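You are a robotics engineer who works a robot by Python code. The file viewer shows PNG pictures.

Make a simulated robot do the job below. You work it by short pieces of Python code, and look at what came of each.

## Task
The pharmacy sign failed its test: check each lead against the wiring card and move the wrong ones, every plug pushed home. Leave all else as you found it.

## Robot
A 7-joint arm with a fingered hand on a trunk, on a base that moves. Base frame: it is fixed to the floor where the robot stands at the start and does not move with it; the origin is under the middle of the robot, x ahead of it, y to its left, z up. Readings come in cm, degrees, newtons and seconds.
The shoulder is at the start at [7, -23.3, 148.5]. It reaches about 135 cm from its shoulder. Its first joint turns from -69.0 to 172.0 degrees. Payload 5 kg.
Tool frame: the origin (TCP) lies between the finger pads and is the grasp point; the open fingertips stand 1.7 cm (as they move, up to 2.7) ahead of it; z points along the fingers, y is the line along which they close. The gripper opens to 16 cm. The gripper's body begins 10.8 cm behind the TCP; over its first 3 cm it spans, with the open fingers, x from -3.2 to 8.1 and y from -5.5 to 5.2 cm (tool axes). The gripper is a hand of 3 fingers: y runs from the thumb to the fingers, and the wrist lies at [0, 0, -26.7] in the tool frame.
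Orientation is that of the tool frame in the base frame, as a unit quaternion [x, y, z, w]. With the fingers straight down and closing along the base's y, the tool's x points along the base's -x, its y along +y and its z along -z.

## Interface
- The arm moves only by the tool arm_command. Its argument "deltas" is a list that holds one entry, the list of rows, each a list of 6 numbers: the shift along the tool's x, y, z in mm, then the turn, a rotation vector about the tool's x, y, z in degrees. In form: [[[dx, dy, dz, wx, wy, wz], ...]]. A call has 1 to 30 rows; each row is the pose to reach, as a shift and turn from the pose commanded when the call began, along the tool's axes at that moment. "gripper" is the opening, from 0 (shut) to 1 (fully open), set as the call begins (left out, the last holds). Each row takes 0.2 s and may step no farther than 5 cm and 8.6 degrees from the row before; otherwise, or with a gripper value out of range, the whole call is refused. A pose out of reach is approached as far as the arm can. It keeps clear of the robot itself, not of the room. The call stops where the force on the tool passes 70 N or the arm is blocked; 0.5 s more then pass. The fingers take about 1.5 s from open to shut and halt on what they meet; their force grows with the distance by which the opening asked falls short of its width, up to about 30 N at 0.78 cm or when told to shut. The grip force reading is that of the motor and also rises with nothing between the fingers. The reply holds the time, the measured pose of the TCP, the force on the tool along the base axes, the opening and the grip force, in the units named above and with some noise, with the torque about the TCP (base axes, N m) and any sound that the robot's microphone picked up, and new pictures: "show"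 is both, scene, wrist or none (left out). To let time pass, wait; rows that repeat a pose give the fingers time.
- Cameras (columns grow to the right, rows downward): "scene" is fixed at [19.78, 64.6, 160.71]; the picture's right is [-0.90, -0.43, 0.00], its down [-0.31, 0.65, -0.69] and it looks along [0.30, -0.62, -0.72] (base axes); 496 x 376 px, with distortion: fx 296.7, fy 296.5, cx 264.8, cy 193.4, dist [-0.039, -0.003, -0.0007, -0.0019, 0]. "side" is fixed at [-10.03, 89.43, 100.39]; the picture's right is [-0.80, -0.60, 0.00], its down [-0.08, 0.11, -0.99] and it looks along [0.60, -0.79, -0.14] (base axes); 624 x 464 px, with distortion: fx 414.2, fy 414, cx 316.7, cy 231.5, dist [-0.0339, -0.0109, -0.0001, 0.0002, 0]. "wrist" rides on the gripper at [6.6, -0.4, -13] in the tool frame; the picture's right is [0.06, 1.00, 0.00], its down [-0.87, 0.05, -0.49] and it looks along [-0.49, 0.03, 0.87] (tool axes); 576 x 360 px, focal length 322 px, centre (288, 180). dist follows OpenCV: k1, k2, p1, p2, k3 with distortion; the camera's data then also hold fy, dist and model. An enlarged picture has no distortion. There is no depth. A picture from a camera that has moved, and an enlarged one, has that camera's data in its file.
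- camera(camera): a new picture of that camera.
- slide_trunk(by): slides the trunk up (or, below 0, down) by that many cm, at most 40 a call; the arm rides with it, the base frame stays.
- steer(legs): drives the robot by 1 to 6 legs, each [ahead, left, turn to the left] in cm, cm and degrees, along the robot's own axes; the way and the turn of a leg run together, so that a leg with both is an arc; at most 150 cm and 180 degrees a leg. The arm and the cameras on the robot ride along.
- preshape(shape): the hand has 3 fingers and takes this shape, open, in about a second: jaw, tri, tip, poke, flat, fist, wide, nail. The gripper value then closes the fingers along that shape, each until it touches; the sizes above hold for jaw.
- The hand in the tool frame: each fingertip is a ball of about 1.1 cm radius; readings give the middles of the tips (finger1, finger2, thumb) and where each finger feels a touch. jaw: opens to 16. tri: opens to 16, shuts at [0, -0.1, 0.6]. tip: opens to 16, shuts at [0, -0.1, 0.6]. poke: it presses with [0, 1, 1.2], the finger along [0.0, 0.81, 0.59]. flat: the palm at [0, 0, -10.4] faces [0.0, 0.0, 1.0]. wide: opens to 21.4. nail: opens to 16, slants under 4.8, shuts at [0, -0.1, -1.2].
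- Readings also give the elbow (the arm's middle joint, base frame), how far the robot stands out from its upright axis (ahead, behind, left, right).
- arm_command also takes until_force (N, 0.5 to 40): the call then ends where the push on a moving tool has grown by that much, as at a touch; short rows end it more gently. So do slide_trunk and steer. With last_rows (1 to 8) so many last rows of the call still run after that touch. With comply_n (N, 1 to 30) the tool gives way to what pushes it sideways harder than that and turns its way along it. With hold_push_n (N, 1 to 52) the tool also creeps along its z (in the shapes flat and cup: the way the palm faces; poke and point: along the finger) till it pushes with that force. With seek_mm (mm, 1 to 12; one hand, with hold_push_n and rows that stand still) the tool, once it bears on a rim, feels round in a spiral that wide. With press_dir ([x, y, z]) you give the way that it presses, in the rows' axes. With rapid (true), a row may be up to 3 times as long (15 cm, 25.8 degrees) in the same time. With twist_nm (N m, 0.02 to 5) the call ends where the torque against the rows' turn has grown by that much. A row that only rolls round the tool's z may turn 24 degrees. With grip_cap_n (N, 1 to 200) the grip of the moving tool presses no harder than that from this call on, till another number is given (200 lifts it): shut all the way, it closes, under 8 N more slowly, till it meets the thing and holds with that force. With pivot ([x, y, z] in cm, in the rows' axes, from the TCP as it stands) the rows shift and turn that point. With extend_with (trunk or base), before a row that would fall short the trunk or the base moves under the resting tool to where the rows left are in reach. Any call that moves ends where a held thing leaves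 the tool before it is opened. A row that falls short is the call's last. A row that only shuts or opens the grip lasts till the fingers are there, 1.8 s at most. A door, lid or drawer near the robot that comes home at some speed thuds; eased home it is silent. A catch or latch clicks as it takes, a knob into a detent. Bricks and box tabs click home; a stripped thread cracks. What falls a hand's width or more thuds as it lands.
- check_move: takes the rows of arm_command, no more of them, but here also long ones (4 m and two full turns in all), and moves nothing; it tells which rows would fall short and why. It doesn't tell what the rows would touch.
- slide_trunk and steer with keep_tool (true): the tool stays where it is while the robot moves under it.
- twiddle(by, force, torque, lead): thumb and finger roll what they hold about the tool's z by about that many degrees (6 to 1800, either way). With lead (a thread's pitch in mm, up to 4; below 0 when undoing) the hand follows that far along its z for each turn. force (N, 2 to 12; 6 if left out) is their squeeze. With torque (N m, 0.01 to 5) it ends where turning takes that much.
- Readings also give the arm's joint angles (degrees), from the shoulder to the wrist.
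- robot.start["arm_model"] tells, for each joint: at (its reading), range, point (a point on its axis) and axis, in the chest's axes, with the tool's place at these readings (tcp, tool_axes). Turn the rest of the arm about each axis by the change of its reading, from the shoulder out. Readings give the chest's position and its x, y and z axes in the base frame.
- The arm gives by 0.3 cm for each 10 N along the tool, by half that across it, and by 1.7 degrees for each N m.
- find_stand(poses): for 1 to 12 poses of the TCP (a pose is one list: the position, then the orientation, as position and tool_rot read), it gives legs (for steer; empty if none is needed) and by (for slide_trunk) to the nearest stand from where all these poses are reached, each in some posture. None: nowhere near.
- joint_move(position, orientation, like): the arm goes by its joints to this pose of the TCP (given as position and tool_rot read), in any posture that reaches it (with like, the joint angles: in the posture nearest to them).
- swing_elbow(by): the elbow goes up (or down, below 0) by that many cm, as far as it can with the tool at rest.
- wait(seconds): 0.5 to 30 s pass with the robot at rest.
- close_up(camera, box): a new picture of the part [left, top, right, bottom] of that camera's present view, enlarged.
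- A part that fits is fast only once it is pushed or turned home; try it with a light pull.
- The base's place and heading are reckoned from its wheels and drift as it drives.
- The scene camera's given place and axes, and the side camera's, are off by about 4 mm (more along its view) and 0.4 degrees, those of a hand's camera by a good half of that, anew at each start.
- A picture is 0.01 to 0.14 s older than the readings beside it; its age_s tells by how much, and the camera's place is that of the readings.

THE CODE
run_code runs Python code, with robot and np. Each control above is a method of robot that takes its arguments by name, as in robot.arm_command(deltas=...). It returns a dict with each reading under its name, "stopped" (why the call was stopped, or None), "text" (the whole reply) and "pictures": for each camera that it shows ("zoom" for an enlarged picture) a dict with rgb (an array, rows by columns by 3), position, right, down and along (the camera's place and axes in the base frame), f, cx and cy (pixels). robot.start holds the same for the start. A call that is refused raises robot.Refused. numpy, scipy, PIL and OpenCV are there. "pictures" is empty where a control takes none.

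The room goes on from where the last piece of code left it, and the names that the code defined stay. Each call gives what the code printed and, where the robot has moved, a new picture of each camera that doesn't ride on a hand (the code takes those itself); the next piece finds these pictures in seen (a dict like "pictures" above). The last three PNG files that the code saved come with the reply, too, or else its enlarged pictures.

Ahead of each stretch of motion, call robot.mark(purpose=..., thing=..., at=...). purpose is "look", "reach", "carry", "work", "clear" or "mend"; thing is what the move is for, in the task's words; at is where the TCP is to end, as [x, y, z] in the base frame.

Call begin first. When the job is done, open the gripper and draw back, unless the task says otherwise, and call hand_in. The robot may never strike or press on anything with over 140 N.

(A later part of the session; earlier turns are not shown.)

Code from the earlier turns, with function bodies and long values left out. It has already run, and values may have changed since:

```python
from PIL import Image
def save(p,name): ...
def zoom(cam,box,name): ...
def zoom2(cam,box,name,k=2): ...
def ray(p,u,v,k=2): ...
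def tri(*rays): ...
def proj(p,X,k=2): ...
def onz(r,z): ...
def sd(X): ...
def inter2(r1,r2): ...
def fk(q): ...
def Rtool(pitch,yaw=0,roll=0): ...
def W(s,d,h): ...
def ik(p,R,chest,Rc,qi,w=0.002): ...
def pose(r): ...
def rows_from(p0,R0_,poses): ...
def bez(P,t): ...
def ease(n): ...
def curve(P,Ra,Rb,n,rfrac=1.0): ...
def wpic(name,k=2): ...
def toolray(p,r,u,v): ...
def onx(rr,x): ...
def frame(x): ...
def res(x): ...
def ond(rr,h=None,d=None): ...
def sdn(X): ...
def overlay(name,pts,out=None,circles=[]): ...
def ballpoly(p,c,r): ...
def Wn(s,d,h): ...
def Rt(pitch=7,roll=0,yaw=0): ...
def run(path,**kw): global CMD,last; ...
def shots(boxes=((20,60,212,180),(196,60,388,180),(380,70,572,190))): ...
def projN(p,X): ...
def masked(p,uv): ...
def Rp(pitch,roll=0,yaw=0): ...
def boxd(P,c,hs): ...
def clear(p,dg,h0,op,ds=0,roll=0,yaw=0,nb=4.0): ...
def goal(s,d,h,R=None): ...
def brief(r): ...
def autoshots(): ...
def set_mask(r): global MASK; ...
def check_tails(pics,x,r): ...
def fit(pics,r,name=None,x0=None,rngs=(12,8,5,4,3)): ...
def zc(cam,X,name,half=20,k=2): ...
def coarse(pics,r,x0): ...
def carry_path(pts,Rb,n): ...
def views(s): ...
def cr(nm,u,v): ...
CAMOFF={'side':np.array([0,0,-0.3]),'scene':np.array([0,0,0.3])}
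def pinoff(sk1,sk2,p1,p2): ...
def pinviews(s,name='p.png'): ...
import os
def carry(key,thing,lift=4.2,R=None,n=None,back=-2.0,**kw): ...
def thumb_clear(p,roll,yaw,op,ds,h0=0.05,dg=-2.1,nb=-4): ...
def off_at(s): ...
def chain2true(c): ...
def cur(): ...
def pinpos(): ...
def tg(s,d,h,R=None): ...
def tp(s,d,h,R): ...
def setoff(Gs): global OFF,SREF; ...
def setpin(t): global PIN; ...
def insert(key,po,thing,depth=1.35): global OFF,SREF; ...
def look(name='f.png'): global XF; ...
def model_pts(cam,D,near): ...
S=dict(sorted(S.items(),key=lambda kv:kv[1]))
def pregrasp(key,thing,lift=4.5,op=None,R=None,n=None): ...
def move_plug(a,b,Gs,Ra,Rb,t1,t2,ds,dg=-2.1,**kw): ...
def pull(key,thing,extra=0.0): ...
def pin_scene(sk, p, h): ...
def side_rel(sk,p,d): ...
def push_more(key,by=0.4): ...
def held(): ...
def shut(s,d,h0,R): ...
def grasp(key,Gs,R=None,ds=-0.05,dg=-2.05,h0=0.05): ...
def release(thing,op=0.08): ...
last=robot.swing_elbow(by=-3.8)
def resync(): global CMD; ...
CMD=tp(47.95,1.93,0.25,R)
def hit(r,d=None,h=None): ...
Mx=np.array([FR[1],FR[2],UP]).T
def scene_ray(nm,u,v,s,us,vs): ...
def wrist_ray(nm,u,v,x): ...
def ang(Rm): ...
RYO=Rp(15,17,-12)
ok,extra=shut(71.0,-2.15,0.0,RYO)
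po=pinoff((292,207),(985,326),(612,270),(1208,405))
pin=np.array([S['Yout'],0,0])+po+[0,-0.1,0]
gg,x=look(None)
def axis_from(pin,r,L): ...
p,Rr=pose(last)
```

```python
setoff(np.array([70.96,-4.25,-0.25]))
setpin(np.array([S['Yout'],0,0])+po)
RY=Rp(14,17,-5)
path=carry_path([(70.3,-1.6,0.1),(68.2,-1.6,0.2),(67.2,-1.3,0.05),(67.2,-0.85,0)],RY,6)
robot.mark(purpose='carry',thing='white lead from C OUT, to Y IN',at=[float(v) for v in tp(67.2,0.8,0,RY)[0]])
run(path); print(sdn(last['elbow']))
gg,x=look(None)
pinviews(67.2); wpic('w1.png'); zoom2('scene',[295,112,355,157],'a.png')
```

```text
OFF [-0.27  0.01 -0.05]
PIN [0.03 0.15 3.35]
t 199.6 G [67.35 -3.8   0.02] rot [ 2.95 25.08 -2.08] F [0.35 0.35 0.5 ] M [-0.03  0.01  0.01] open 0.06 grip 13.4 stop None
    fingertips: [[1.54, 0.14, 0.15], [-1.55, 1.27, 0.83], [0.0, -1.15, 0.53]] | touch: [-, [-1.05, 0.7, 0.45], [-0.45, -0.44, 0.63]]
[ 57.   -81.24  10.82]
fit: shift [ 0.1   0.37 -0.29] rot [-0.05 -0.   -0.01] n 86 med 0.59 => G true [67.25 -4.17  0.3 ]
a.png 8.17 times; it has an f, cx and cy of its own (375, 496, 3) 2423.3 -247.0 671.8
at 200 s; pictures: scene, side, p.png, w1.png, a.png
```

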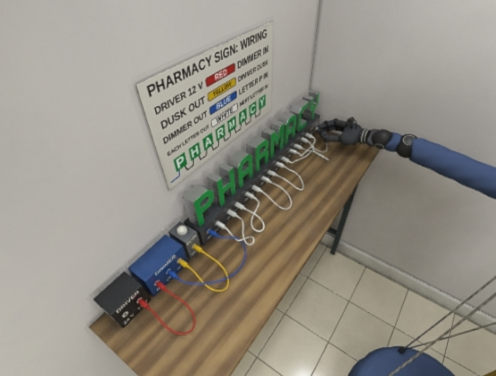

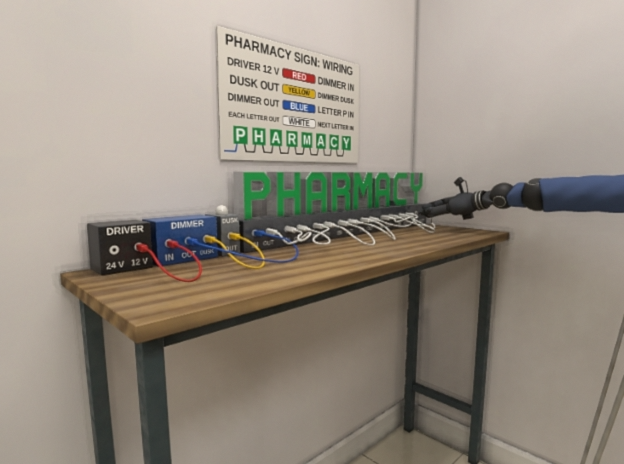

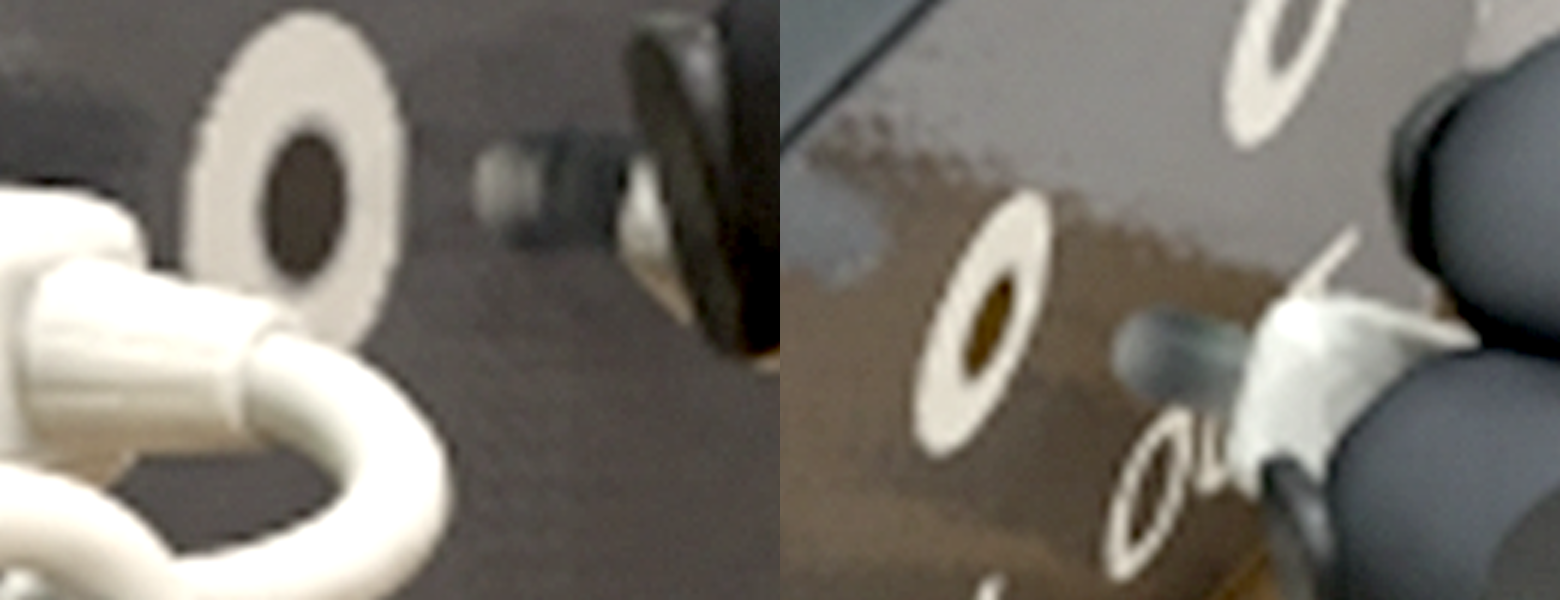

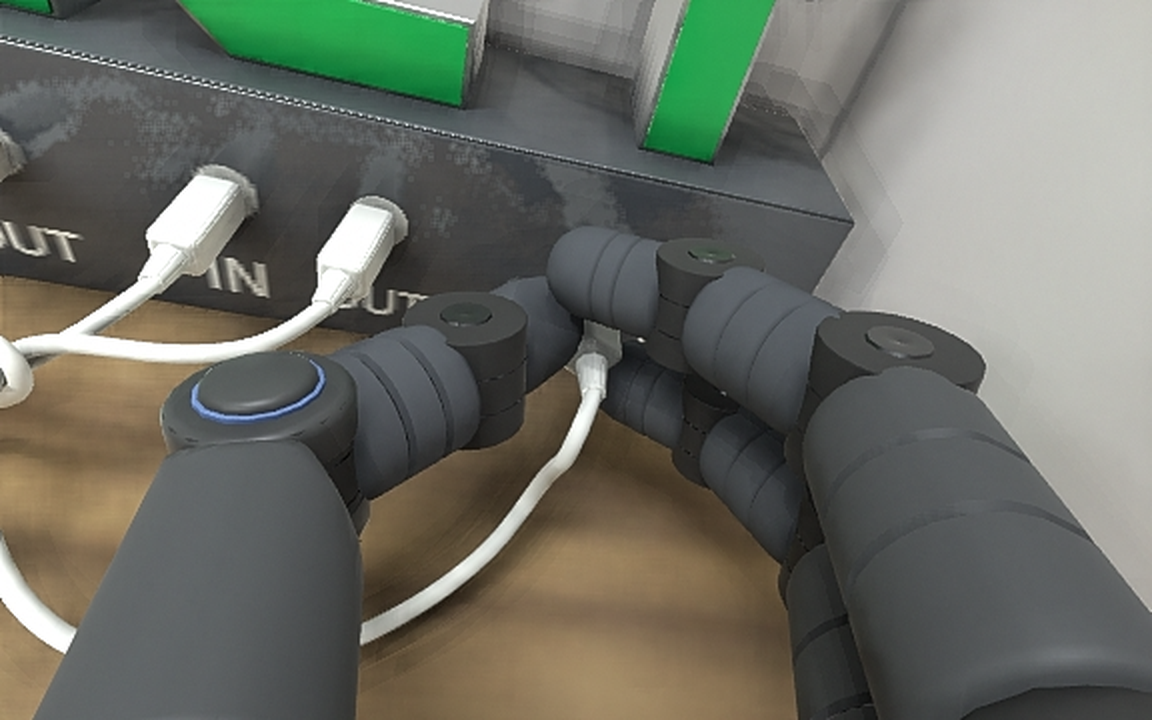

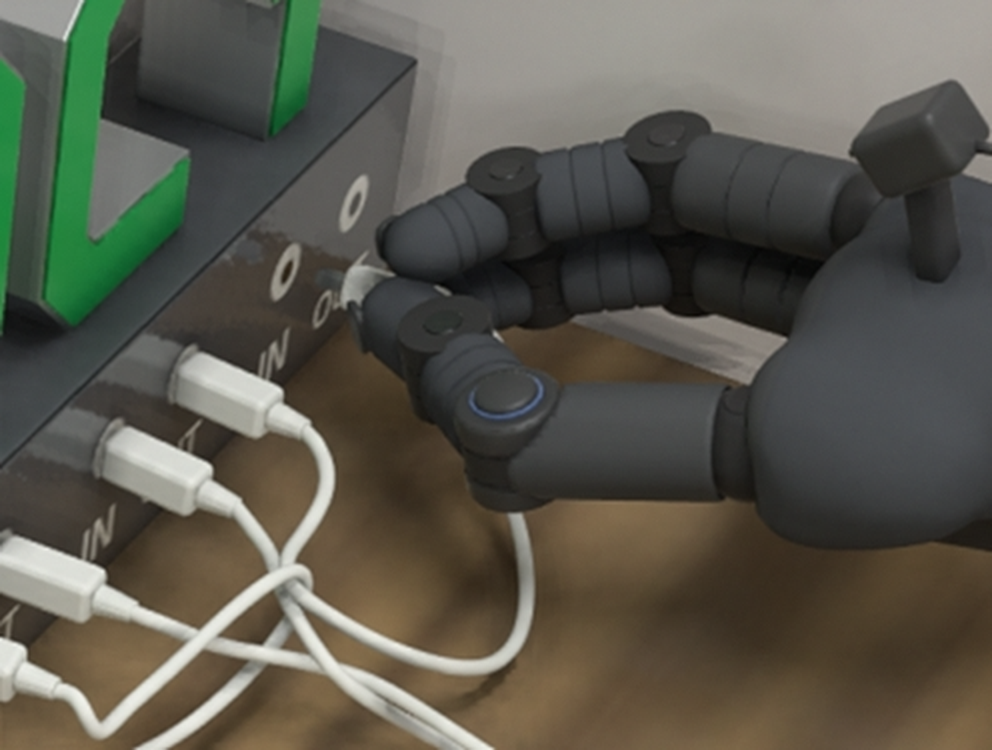

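```python
po=pinoff((303,205),(988,324),(484,185),(1124,346))
pin=np.array([S['Yin'],0,0])+po+[0,-0.1,0]
print(axis_from(pin,wrist_ray('w1.png',596,395,x),4.55))
if np.abs(po[[0,2]]).max()<0.5:
    ok=insert('Yin',po,'white plug into Y IN',depth=1.45); print(ok)
    pinviews(67.2); wpic('w1.png'); zoom2('scene',[295,112,355,157],'a.png')
```

```text
sock [67.37 -0.   -0.04] [0.33, 0.33] pin-sock [ 0.04 -0.84  0.14] [0.31, 0.31] chain [67.2  -0.85  0.  ]
(array([67.63, -5.48,  0.22]), np.float64(4.884363465024528), np.float64(1.0654080521454765))
t 201.4 G [67.1  -1.91 -0.28] rot [ 2.81 24.91 -2.1 ] F [-0.83 -8.11 -0.3 ] M [-0.06  0.02  0.01] open 0.0 grip 29.9 stop None
    fingertips: [[1.48, -0.25, 0.21], [-1.45, 1.26, 0.7], [-0.02, -1.08, 0.36]] | touch: [-, [-1.06, 0.69, 0.44], [-0.21, -0.46, 0.48]] | heard: snap
True
a.png 8.17 times; it has an f, cx and cy of its own (375, 496, 3) 2423.3 -247.0 671.8
at 201 s; pictures: scene, side, p.png, w1.png, a.png
```

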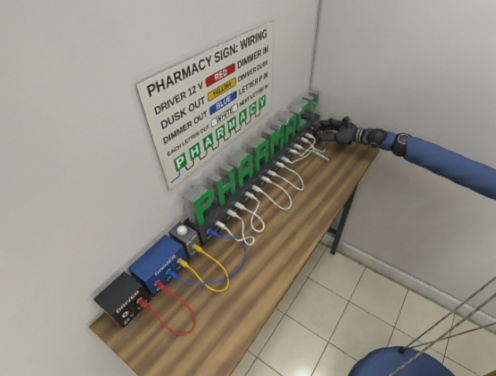

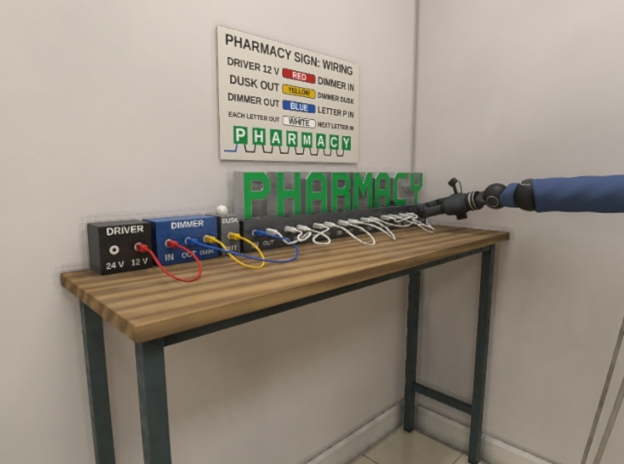

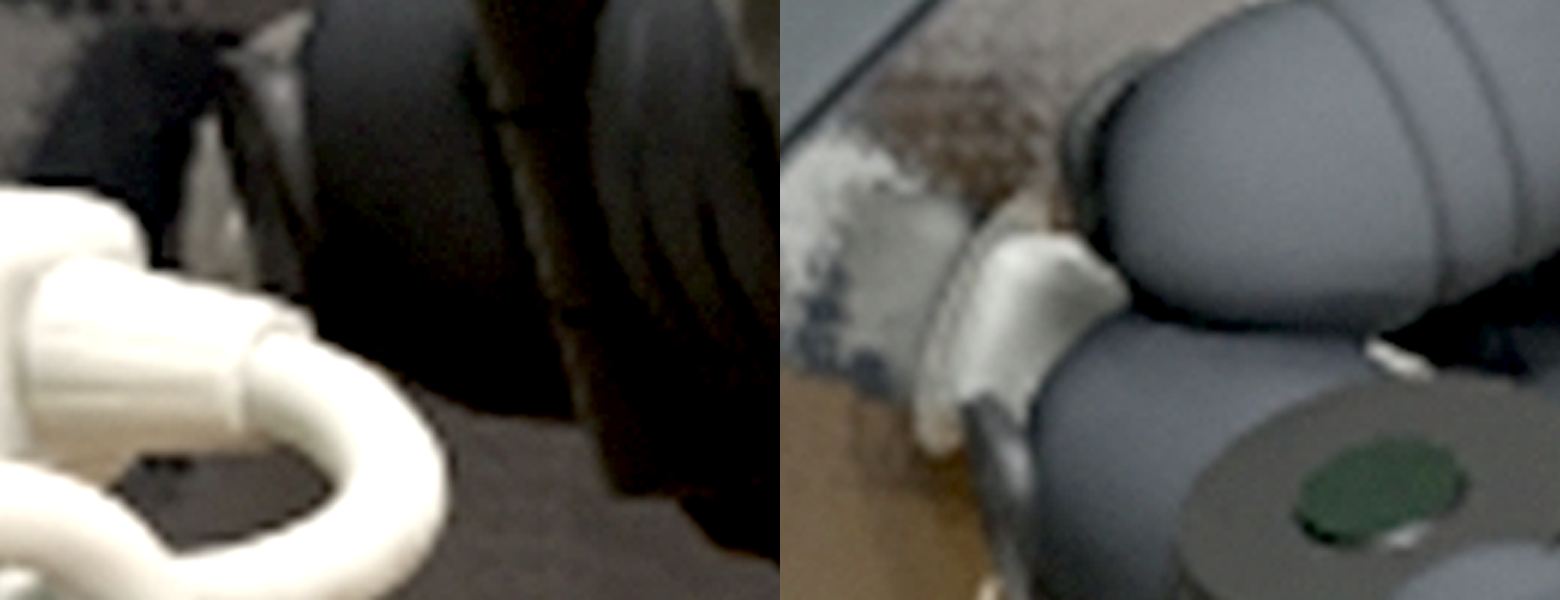

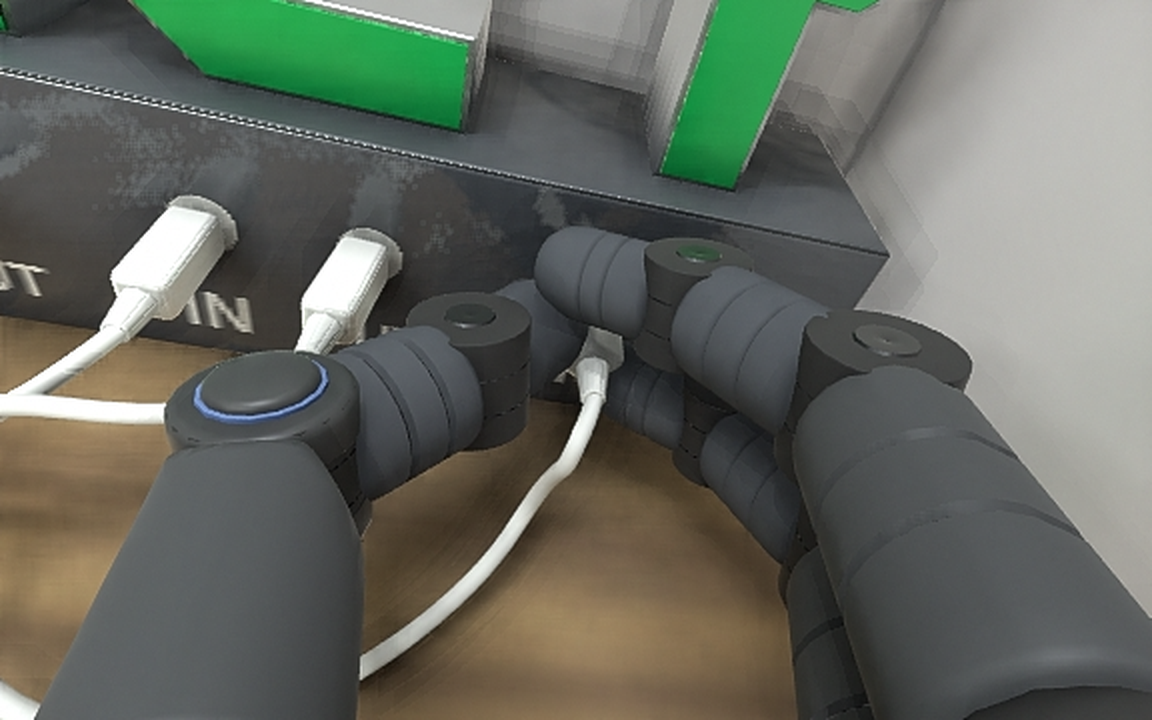

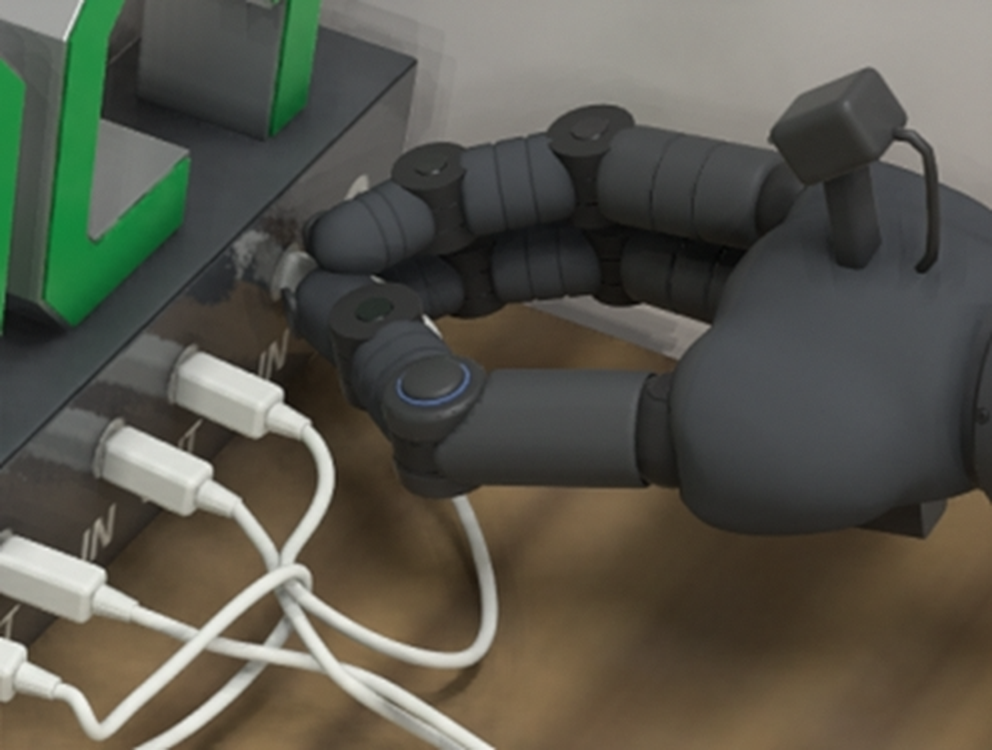

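```python
c=cur(); R=CMD[1]; d=min(c[1]-0.3,-1.9); print(c)
end=np.array([59,-19,15.]); RE=Rp(15,10,-5)
p1=[tg(c[0],d+0.1,c[2],R),tg(c[0],d,c[2],R),tg(c[0],d-0.05,c[2]+0.05,R),tg(c[0],d-0.1,c[2]+0.1,R),tg(c[0],-2.8,0.5,R),tg(c[0],-3.6,1.6,R),tg(c[0]-0.3,-4.8,3.2,R),tg(c[0]-1.0,-6.4,5.0,R)]
p2=[tg(*q,Rr) for q,Rr in curve([np.array([c[0]-1.0,-6.4,5.0]),np.array([63,-12,11.]),end],R,RE,8)]
print(robot.check_move(deltas=[rows_from(*CMD,p1+p2)])['text'])
robot.mark(purpose='clear',thing='white plug in Y IN',at=[float(v) for v in p2[-1][0]])
run(p1,gripper=0.08)
run(p2,gripper=0.6)
print(last['joint angles'],sdn(last['elbow']))
zoom2('scene',[262,115,342,176],'a.png'); zoom2('scene',[205,165,310,245],'b.png'); zoom2('scene',[110,205,265,342],'c.png')
```

```text
[67.03 -1.46 -0.11]
every row is in reach
fingertips at the last pose, as now bent (base frame): [[31.4, -34.0, 103.6], [30.6, -36.2, 101.2], [31.2, -33.5, 101.9]]
t 203.5 G [66.05 -6.56  5.12] rot [ 2.84 24.66 -2.14] F [0.28 0.14 0.3 ] M [-0.    0.01 -0.03] open 1.32 grip 0.1 stop None
    fingertips: [[1.48, 1.57, 0.61], [-1.54, 1.64, 0.63], [0.03, -1.81, 0.45]]
t 205.5 G [ 58.87 -19.29  14.82] rot [ 1.38 17.88 -1.81] F [-0.14  0.28 -0.2 ] M [-0.04 -0.03  0.01] open 9.47 grip 0.0 stop None
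    fingertips: [[1.49, 5.85, 0.58], [-1.51, 5.87, 0.59], [-0.01, -5.98, 0.5]]
[-23.3, 24.0, 16.7, 124.9, -10.4, -28.8, 104.4] [ 56.76 -96.17  13.79]
a.png 6.10 times; it has an f, cx and cy of its own (375, 496, 3) 1809.0 19.3 481.2
b.png 4.67 times; it has an f, cx and cy of its own (375, 496, 3) 1386.5 281.8 132.8
c.png 2.67 times; it has an f, cx and cy of its own (375, 496, 3) 793.0 458.3 -31.0
at 205 s; pictures: scene, side, a.png, b.png, c.png
```

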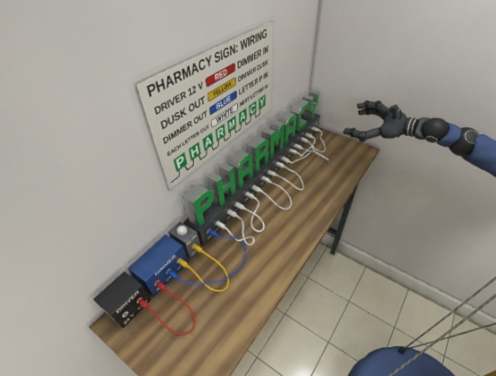

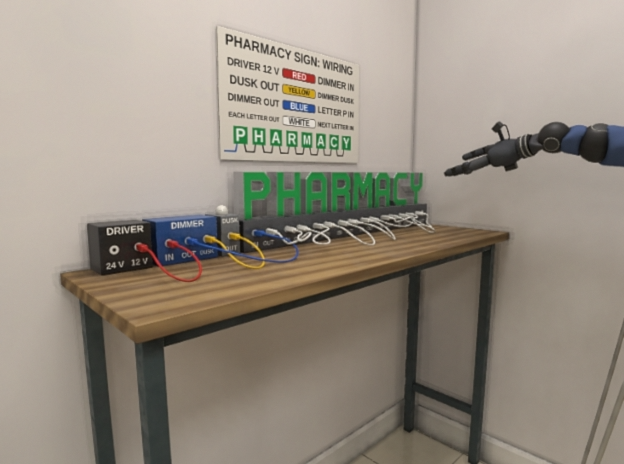

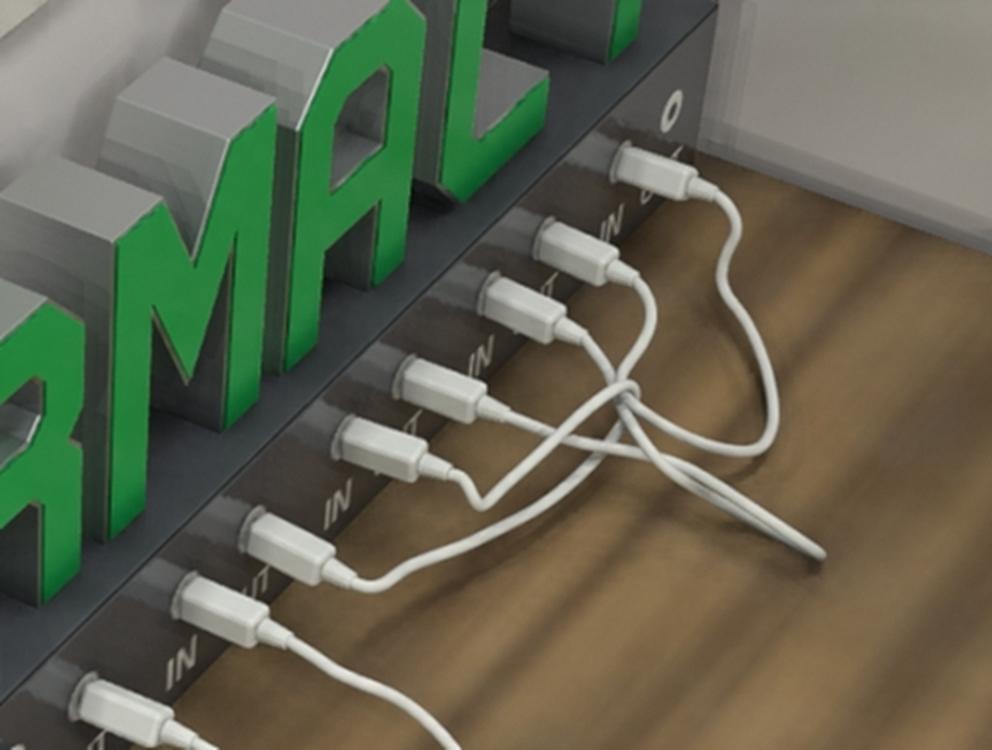

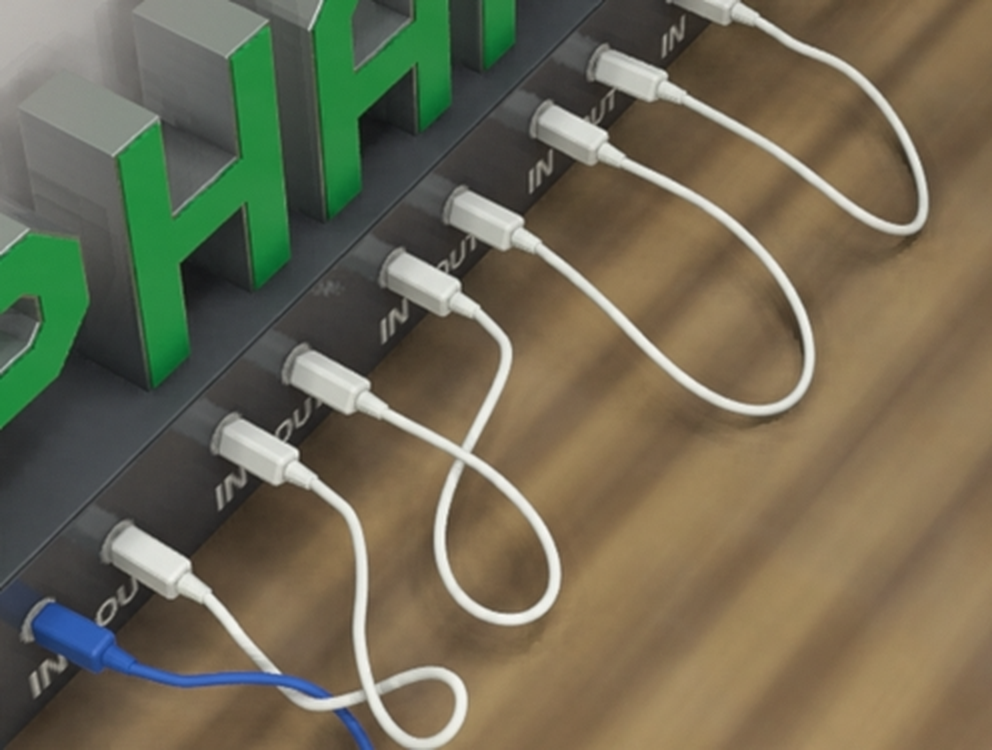

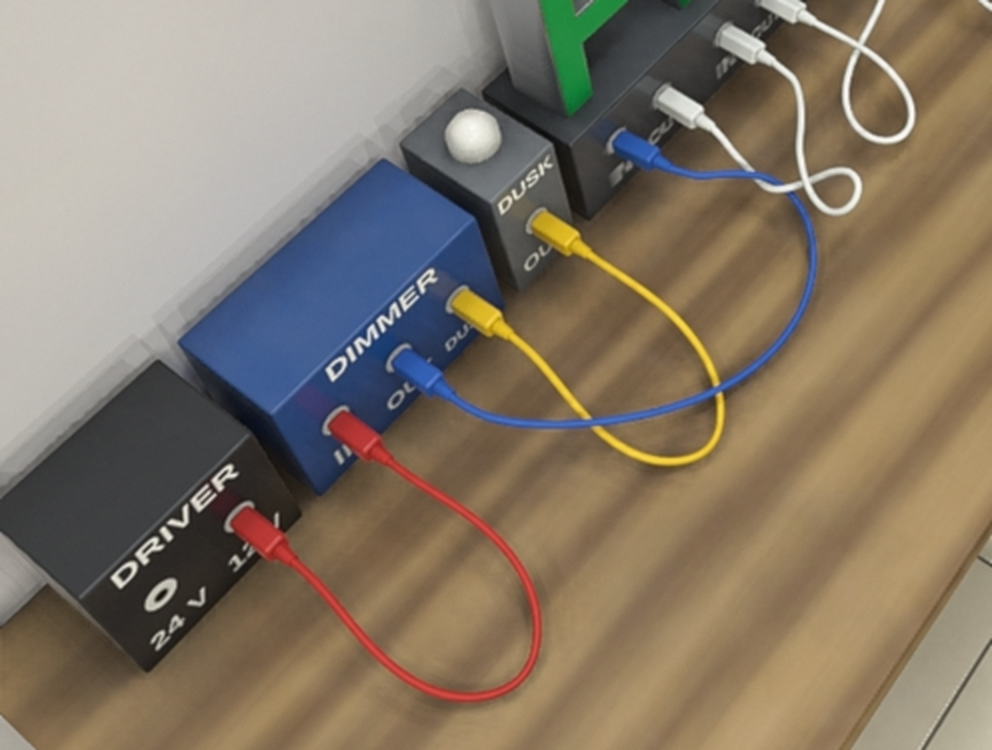

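```python
keys=['Pin','Pout','Hin','Hout','Ain','Aout','Rin','Rout','Min','Mout','A2in','A2out','Cin','Cout','Yin','Yout']
from PIL import ImageDraw
for cam,out in (('scene','m1.png'),('side','m2.png')):
    tiles=[]
    for k in keys:
        q=zc(cam,W(S[k],-1.5,0),'t.png',half=22 if cam=='side' else 20)
        im=Image.open('t.png').convert('RGB'); os.remove('t.png')
        c0=proj(q,W(S[k],-1.5,0)+CAMOFF[cam]); dist=np.linalg.norm(W(S[k],0,0)-np.array(q['position'])); w=q['f']*2/dist*3.0
        t=im.crop((int(c0[0]-w),int(c0[1]-w*0.7),int(c0[0]+w),int(c0[1]+w*0.7))).resize((380,266),Image.LANCZOS)
        ImageDraw.Draw(t).text((4,4),k,fill=(255,255,0)); tiles.append(np.array(t))
    Image.fromarray(np.vstack([np.hstack(tiles[i:i+4]) for i in range(0,16,4)])).save(out)
wpic('w1.png')
```

```text
at 205 s; pictures: m1.png, m2.png, w1.png
```

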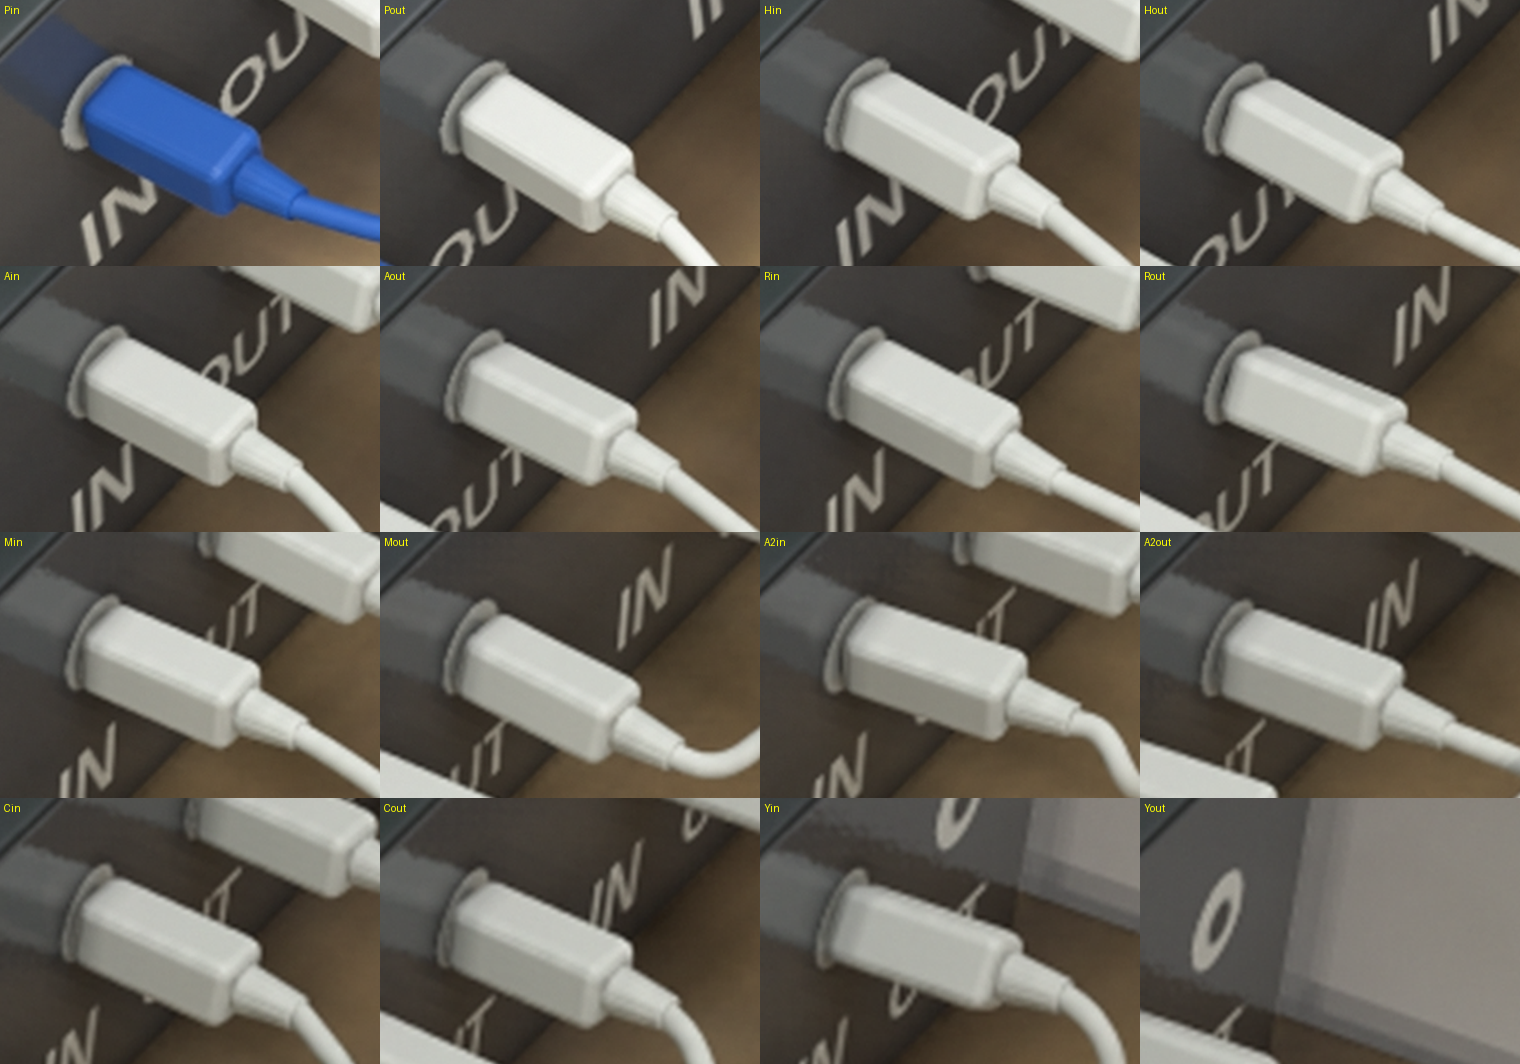

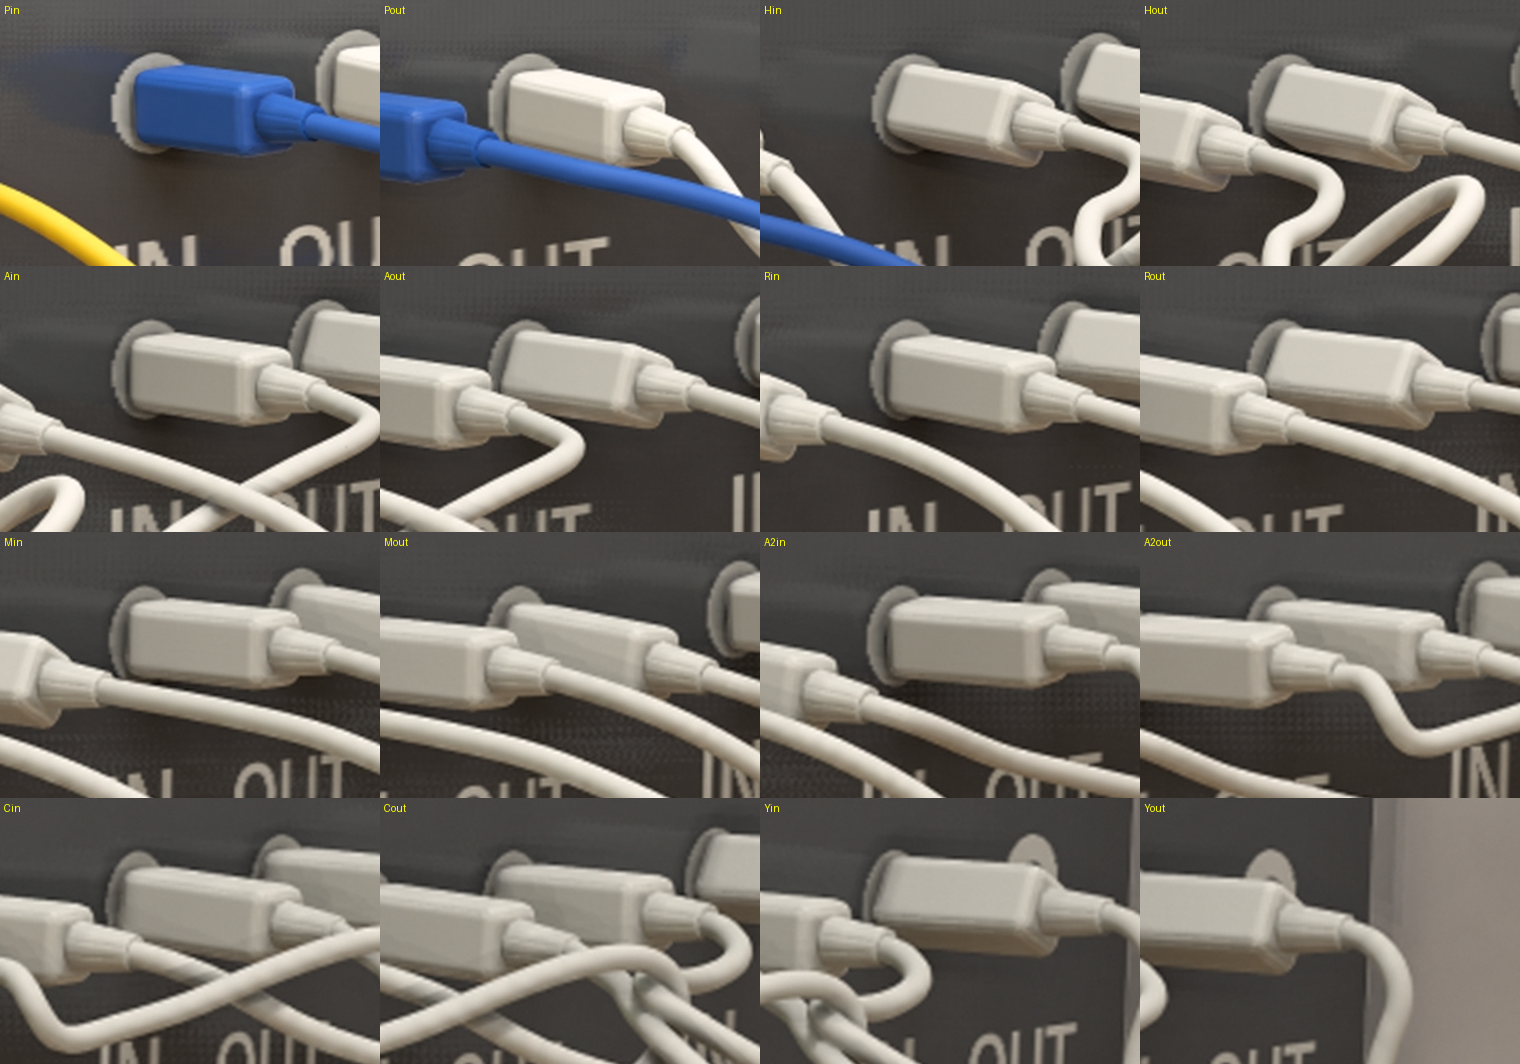

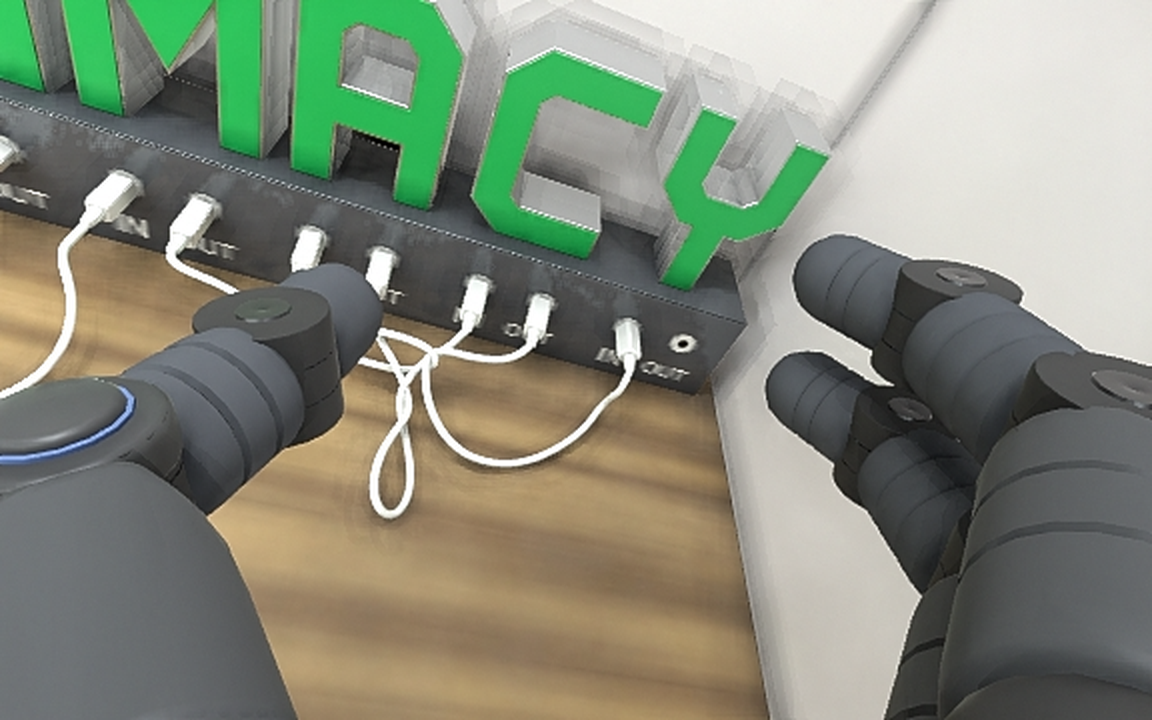

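```python
picks_sc=dict(Pin=(298,206),Pout=(668,228),Hin=(1051,215),Hout=(1435,219),Ain=(294,476),Aout=(671,479),Rin=(1058,481),Rout=(1446,465),Min=(301,736),Mout=(676,756),A2in=(1075,722),A2out=(1449,734),Cin=(299,1010),Cout=(671,1011),Yin=(1064,998))
picks_sd=dict(Pin=(312,127),Pout=(678,138),Hin=(1069,131),Hout=(1454,140),Ain=(315,395),Aout=(695,398),Rin=(1084,406),Rout=(1473,391),Min=(333,658),Mout=(708,679),A2in=(1111,655),A2out=(1484,661),Cin=(335,930),Cout=(706,921),Yin=(1108,915))
def mray(cam,k,uv):
    i=keys.index(k); u=uv[0]-380*(i%4); v=uv[1]-266*(i//4)
    q=zc(cam,W(S[k],-1.5,0),'t.png',half=22 if cam=='side' else 20); os.remove('t.png')
    c0=proj(q,W(S[k],-1.5,0)+CAMOFF[cam]); dist=np.linalg.norm(W(S[k],0,0)-np.array(q['position'])); w=q['f']*2/dist*3.0
    l,t,r,b=int(c0[0]-w),int(c0[1]-w*0.7),int(c0[0]+w),int(c0[1]+w*0.7)
    return ray(q,l+(u+0.5)*(r-l)/380-0.5,t+(v+0.5)*(b-t)/266-0.5)
for k in keys[:-1]:
    a,e=tri(mray('scene',k,picks_sc[k]),mray('side',k,picks_sd[k])); t=sd(a)-[S[k]+0.15,0,0]
    print(k,np.round(t,2),'len',round(float(np.linalg.norm(t)),2),e)
zoom2('side',[85,205,285,300],'a.png'); zoom2('wrist',[150,130,290,270],'b.png'); zoom2('scene',[290,140,325,167],'c.png')
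```

```text
Pin [ 0.15 -3.72 -0.03] len 3.72 [0.29, 0.29]
Pout [-0.23 -3.8  -0.16] len 3.81 [0.28, 0.28]
Hin [-0.08 -3.76 -0.09] len 3.76 [0.3, 0.3]
Hout [-0.03 -3.77 -0.24] len 3.78 [0.29, 0.29]
Ain [-0.05 -3.75 -0.08] len 3.75 [0.28, 0.28]
Aout [-0.1  -3.73 -0.14] len 3.73 [0.29, 0.29]
Rin [ 0.02 -3.75 -0.28] len 3.76 [0.29, 0.29]
Rout [ 0.16 -3.78 -0.06] len 3.78 [0.27, 0.27]
Min [ 0.04 -3.77 -0.08] len 3.77 [0.3, 0.3]
Mout [-0.09 -3.76 -0.4 ] len 3.78 [0.29, 0.29]
A2in [ 0.41 -3.75 -0.08] len 3.77 [0.29, 0.29]
A2out [ 0.17 -3.77 -0.16] len 3.77 [0.28, 0.28]
Cin [-0.12 -3.74 -0.19] len 3.75 [0.28, 0.28]
Cout [-0.4  -3.72 -0.04] len 3.74 [0.28, 0.28]
Yin [-0.04 -3.76  0.  ] len 3.76 [0.33, 0.33]
a.png 3.07 times; it has an f, cx and cy of its own (458, 624, 3) 1272.3 721.3 163.6
b.png 2.57 times; it has an f, cx and cy of its own (360, 576, 3) 828.3 462.9 128.6
c.png 13.80 times; it has an f, cx and cy of its own (375, 496, 3) 4095.6 -343.3 740.3
at 205 s; pictures: a.png, b.png, c.png
```

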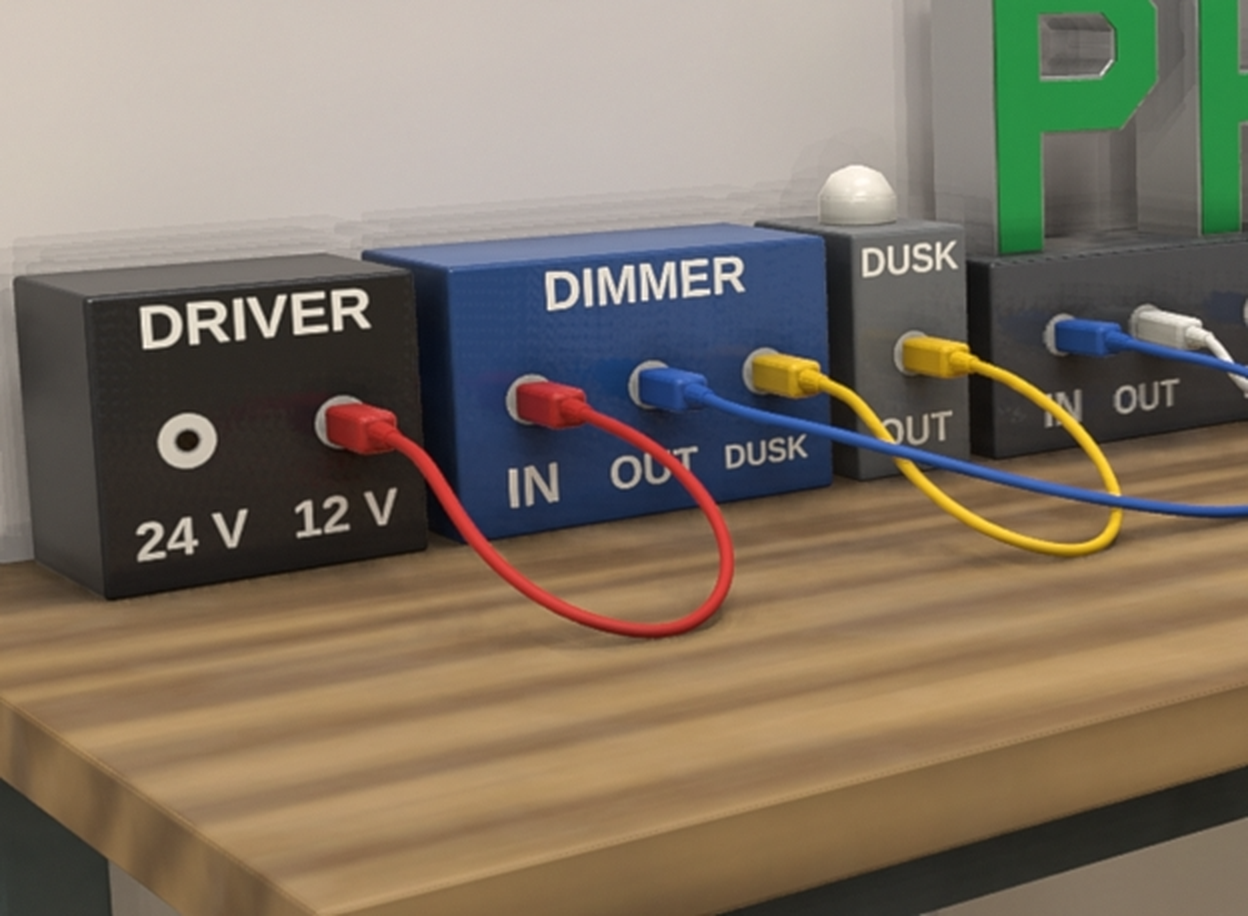

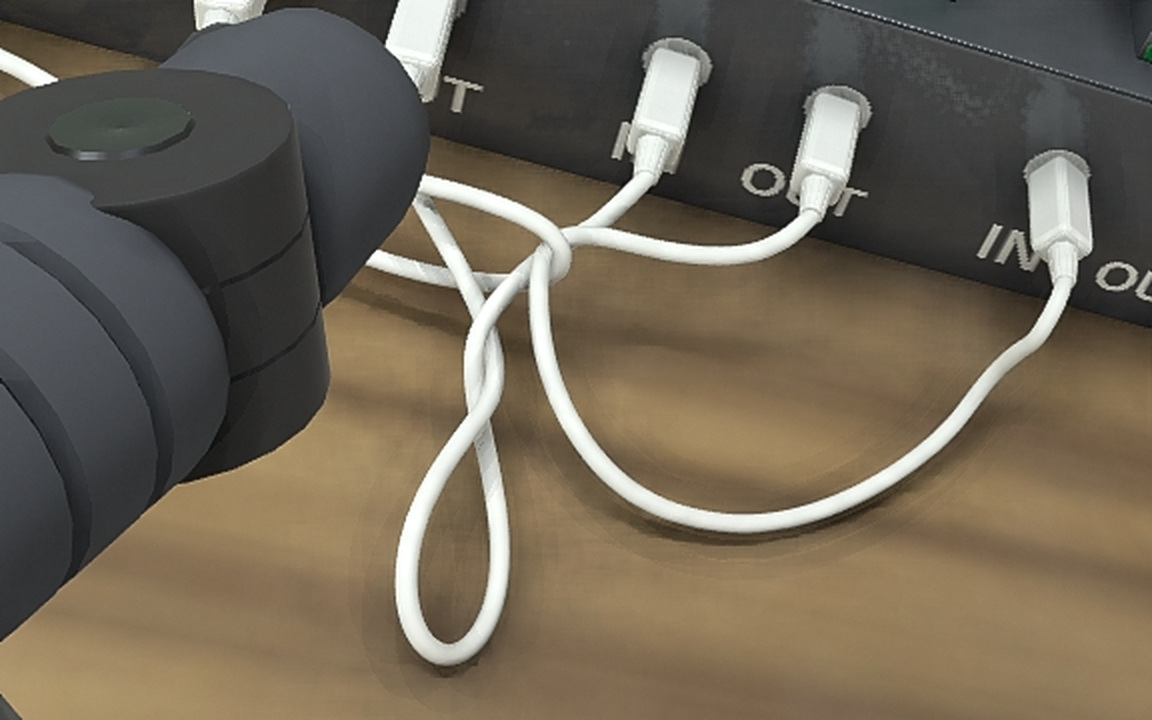

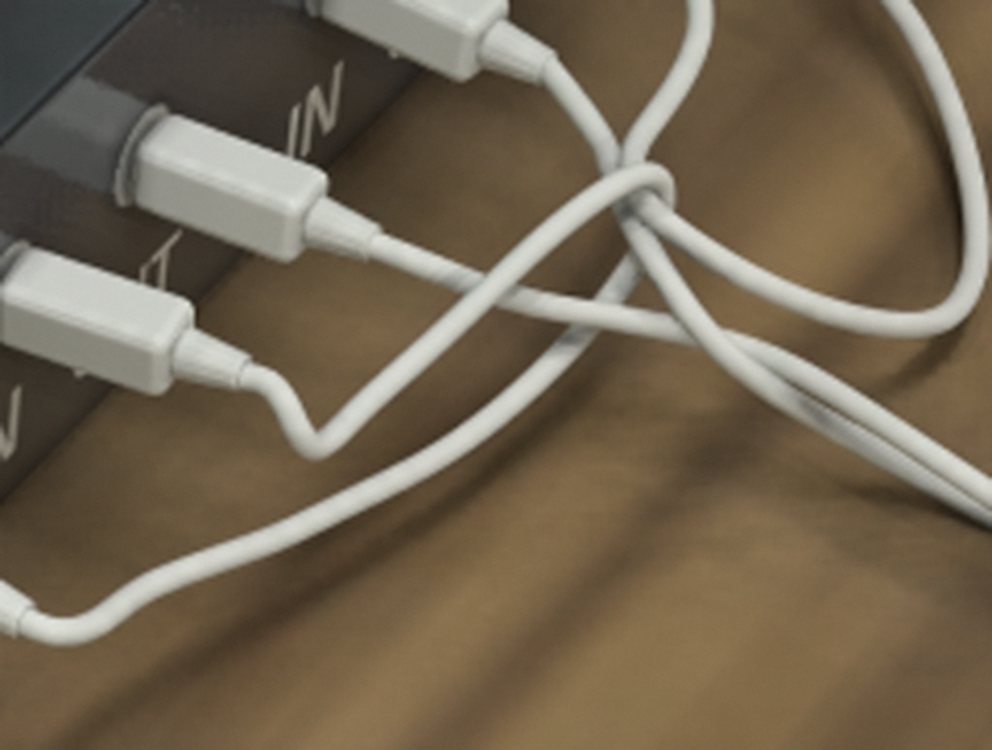

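```python
zoom2('scene',[132,272,182,310],'a.png'); zoom2('scene',[166,238,216,276],'b.png'); zoom2('side',[210,18,370,165],'c.png')
```

```text
a.png 9.57 times; it has an f, cx and cy of its own (375, 496, 3) 2839.7 1288.9 -757.3
b.png 9.73 times; it has an f, cx and cy of its own (375, 496, 3) 2885.9 969.0 -434.6
c.png 3.06 times; it has an f, cx and cy of its own (458, 624, 3) 1268.2 395.0 662.2
at 205 s; pictures: a.png, b.png, c.png
```

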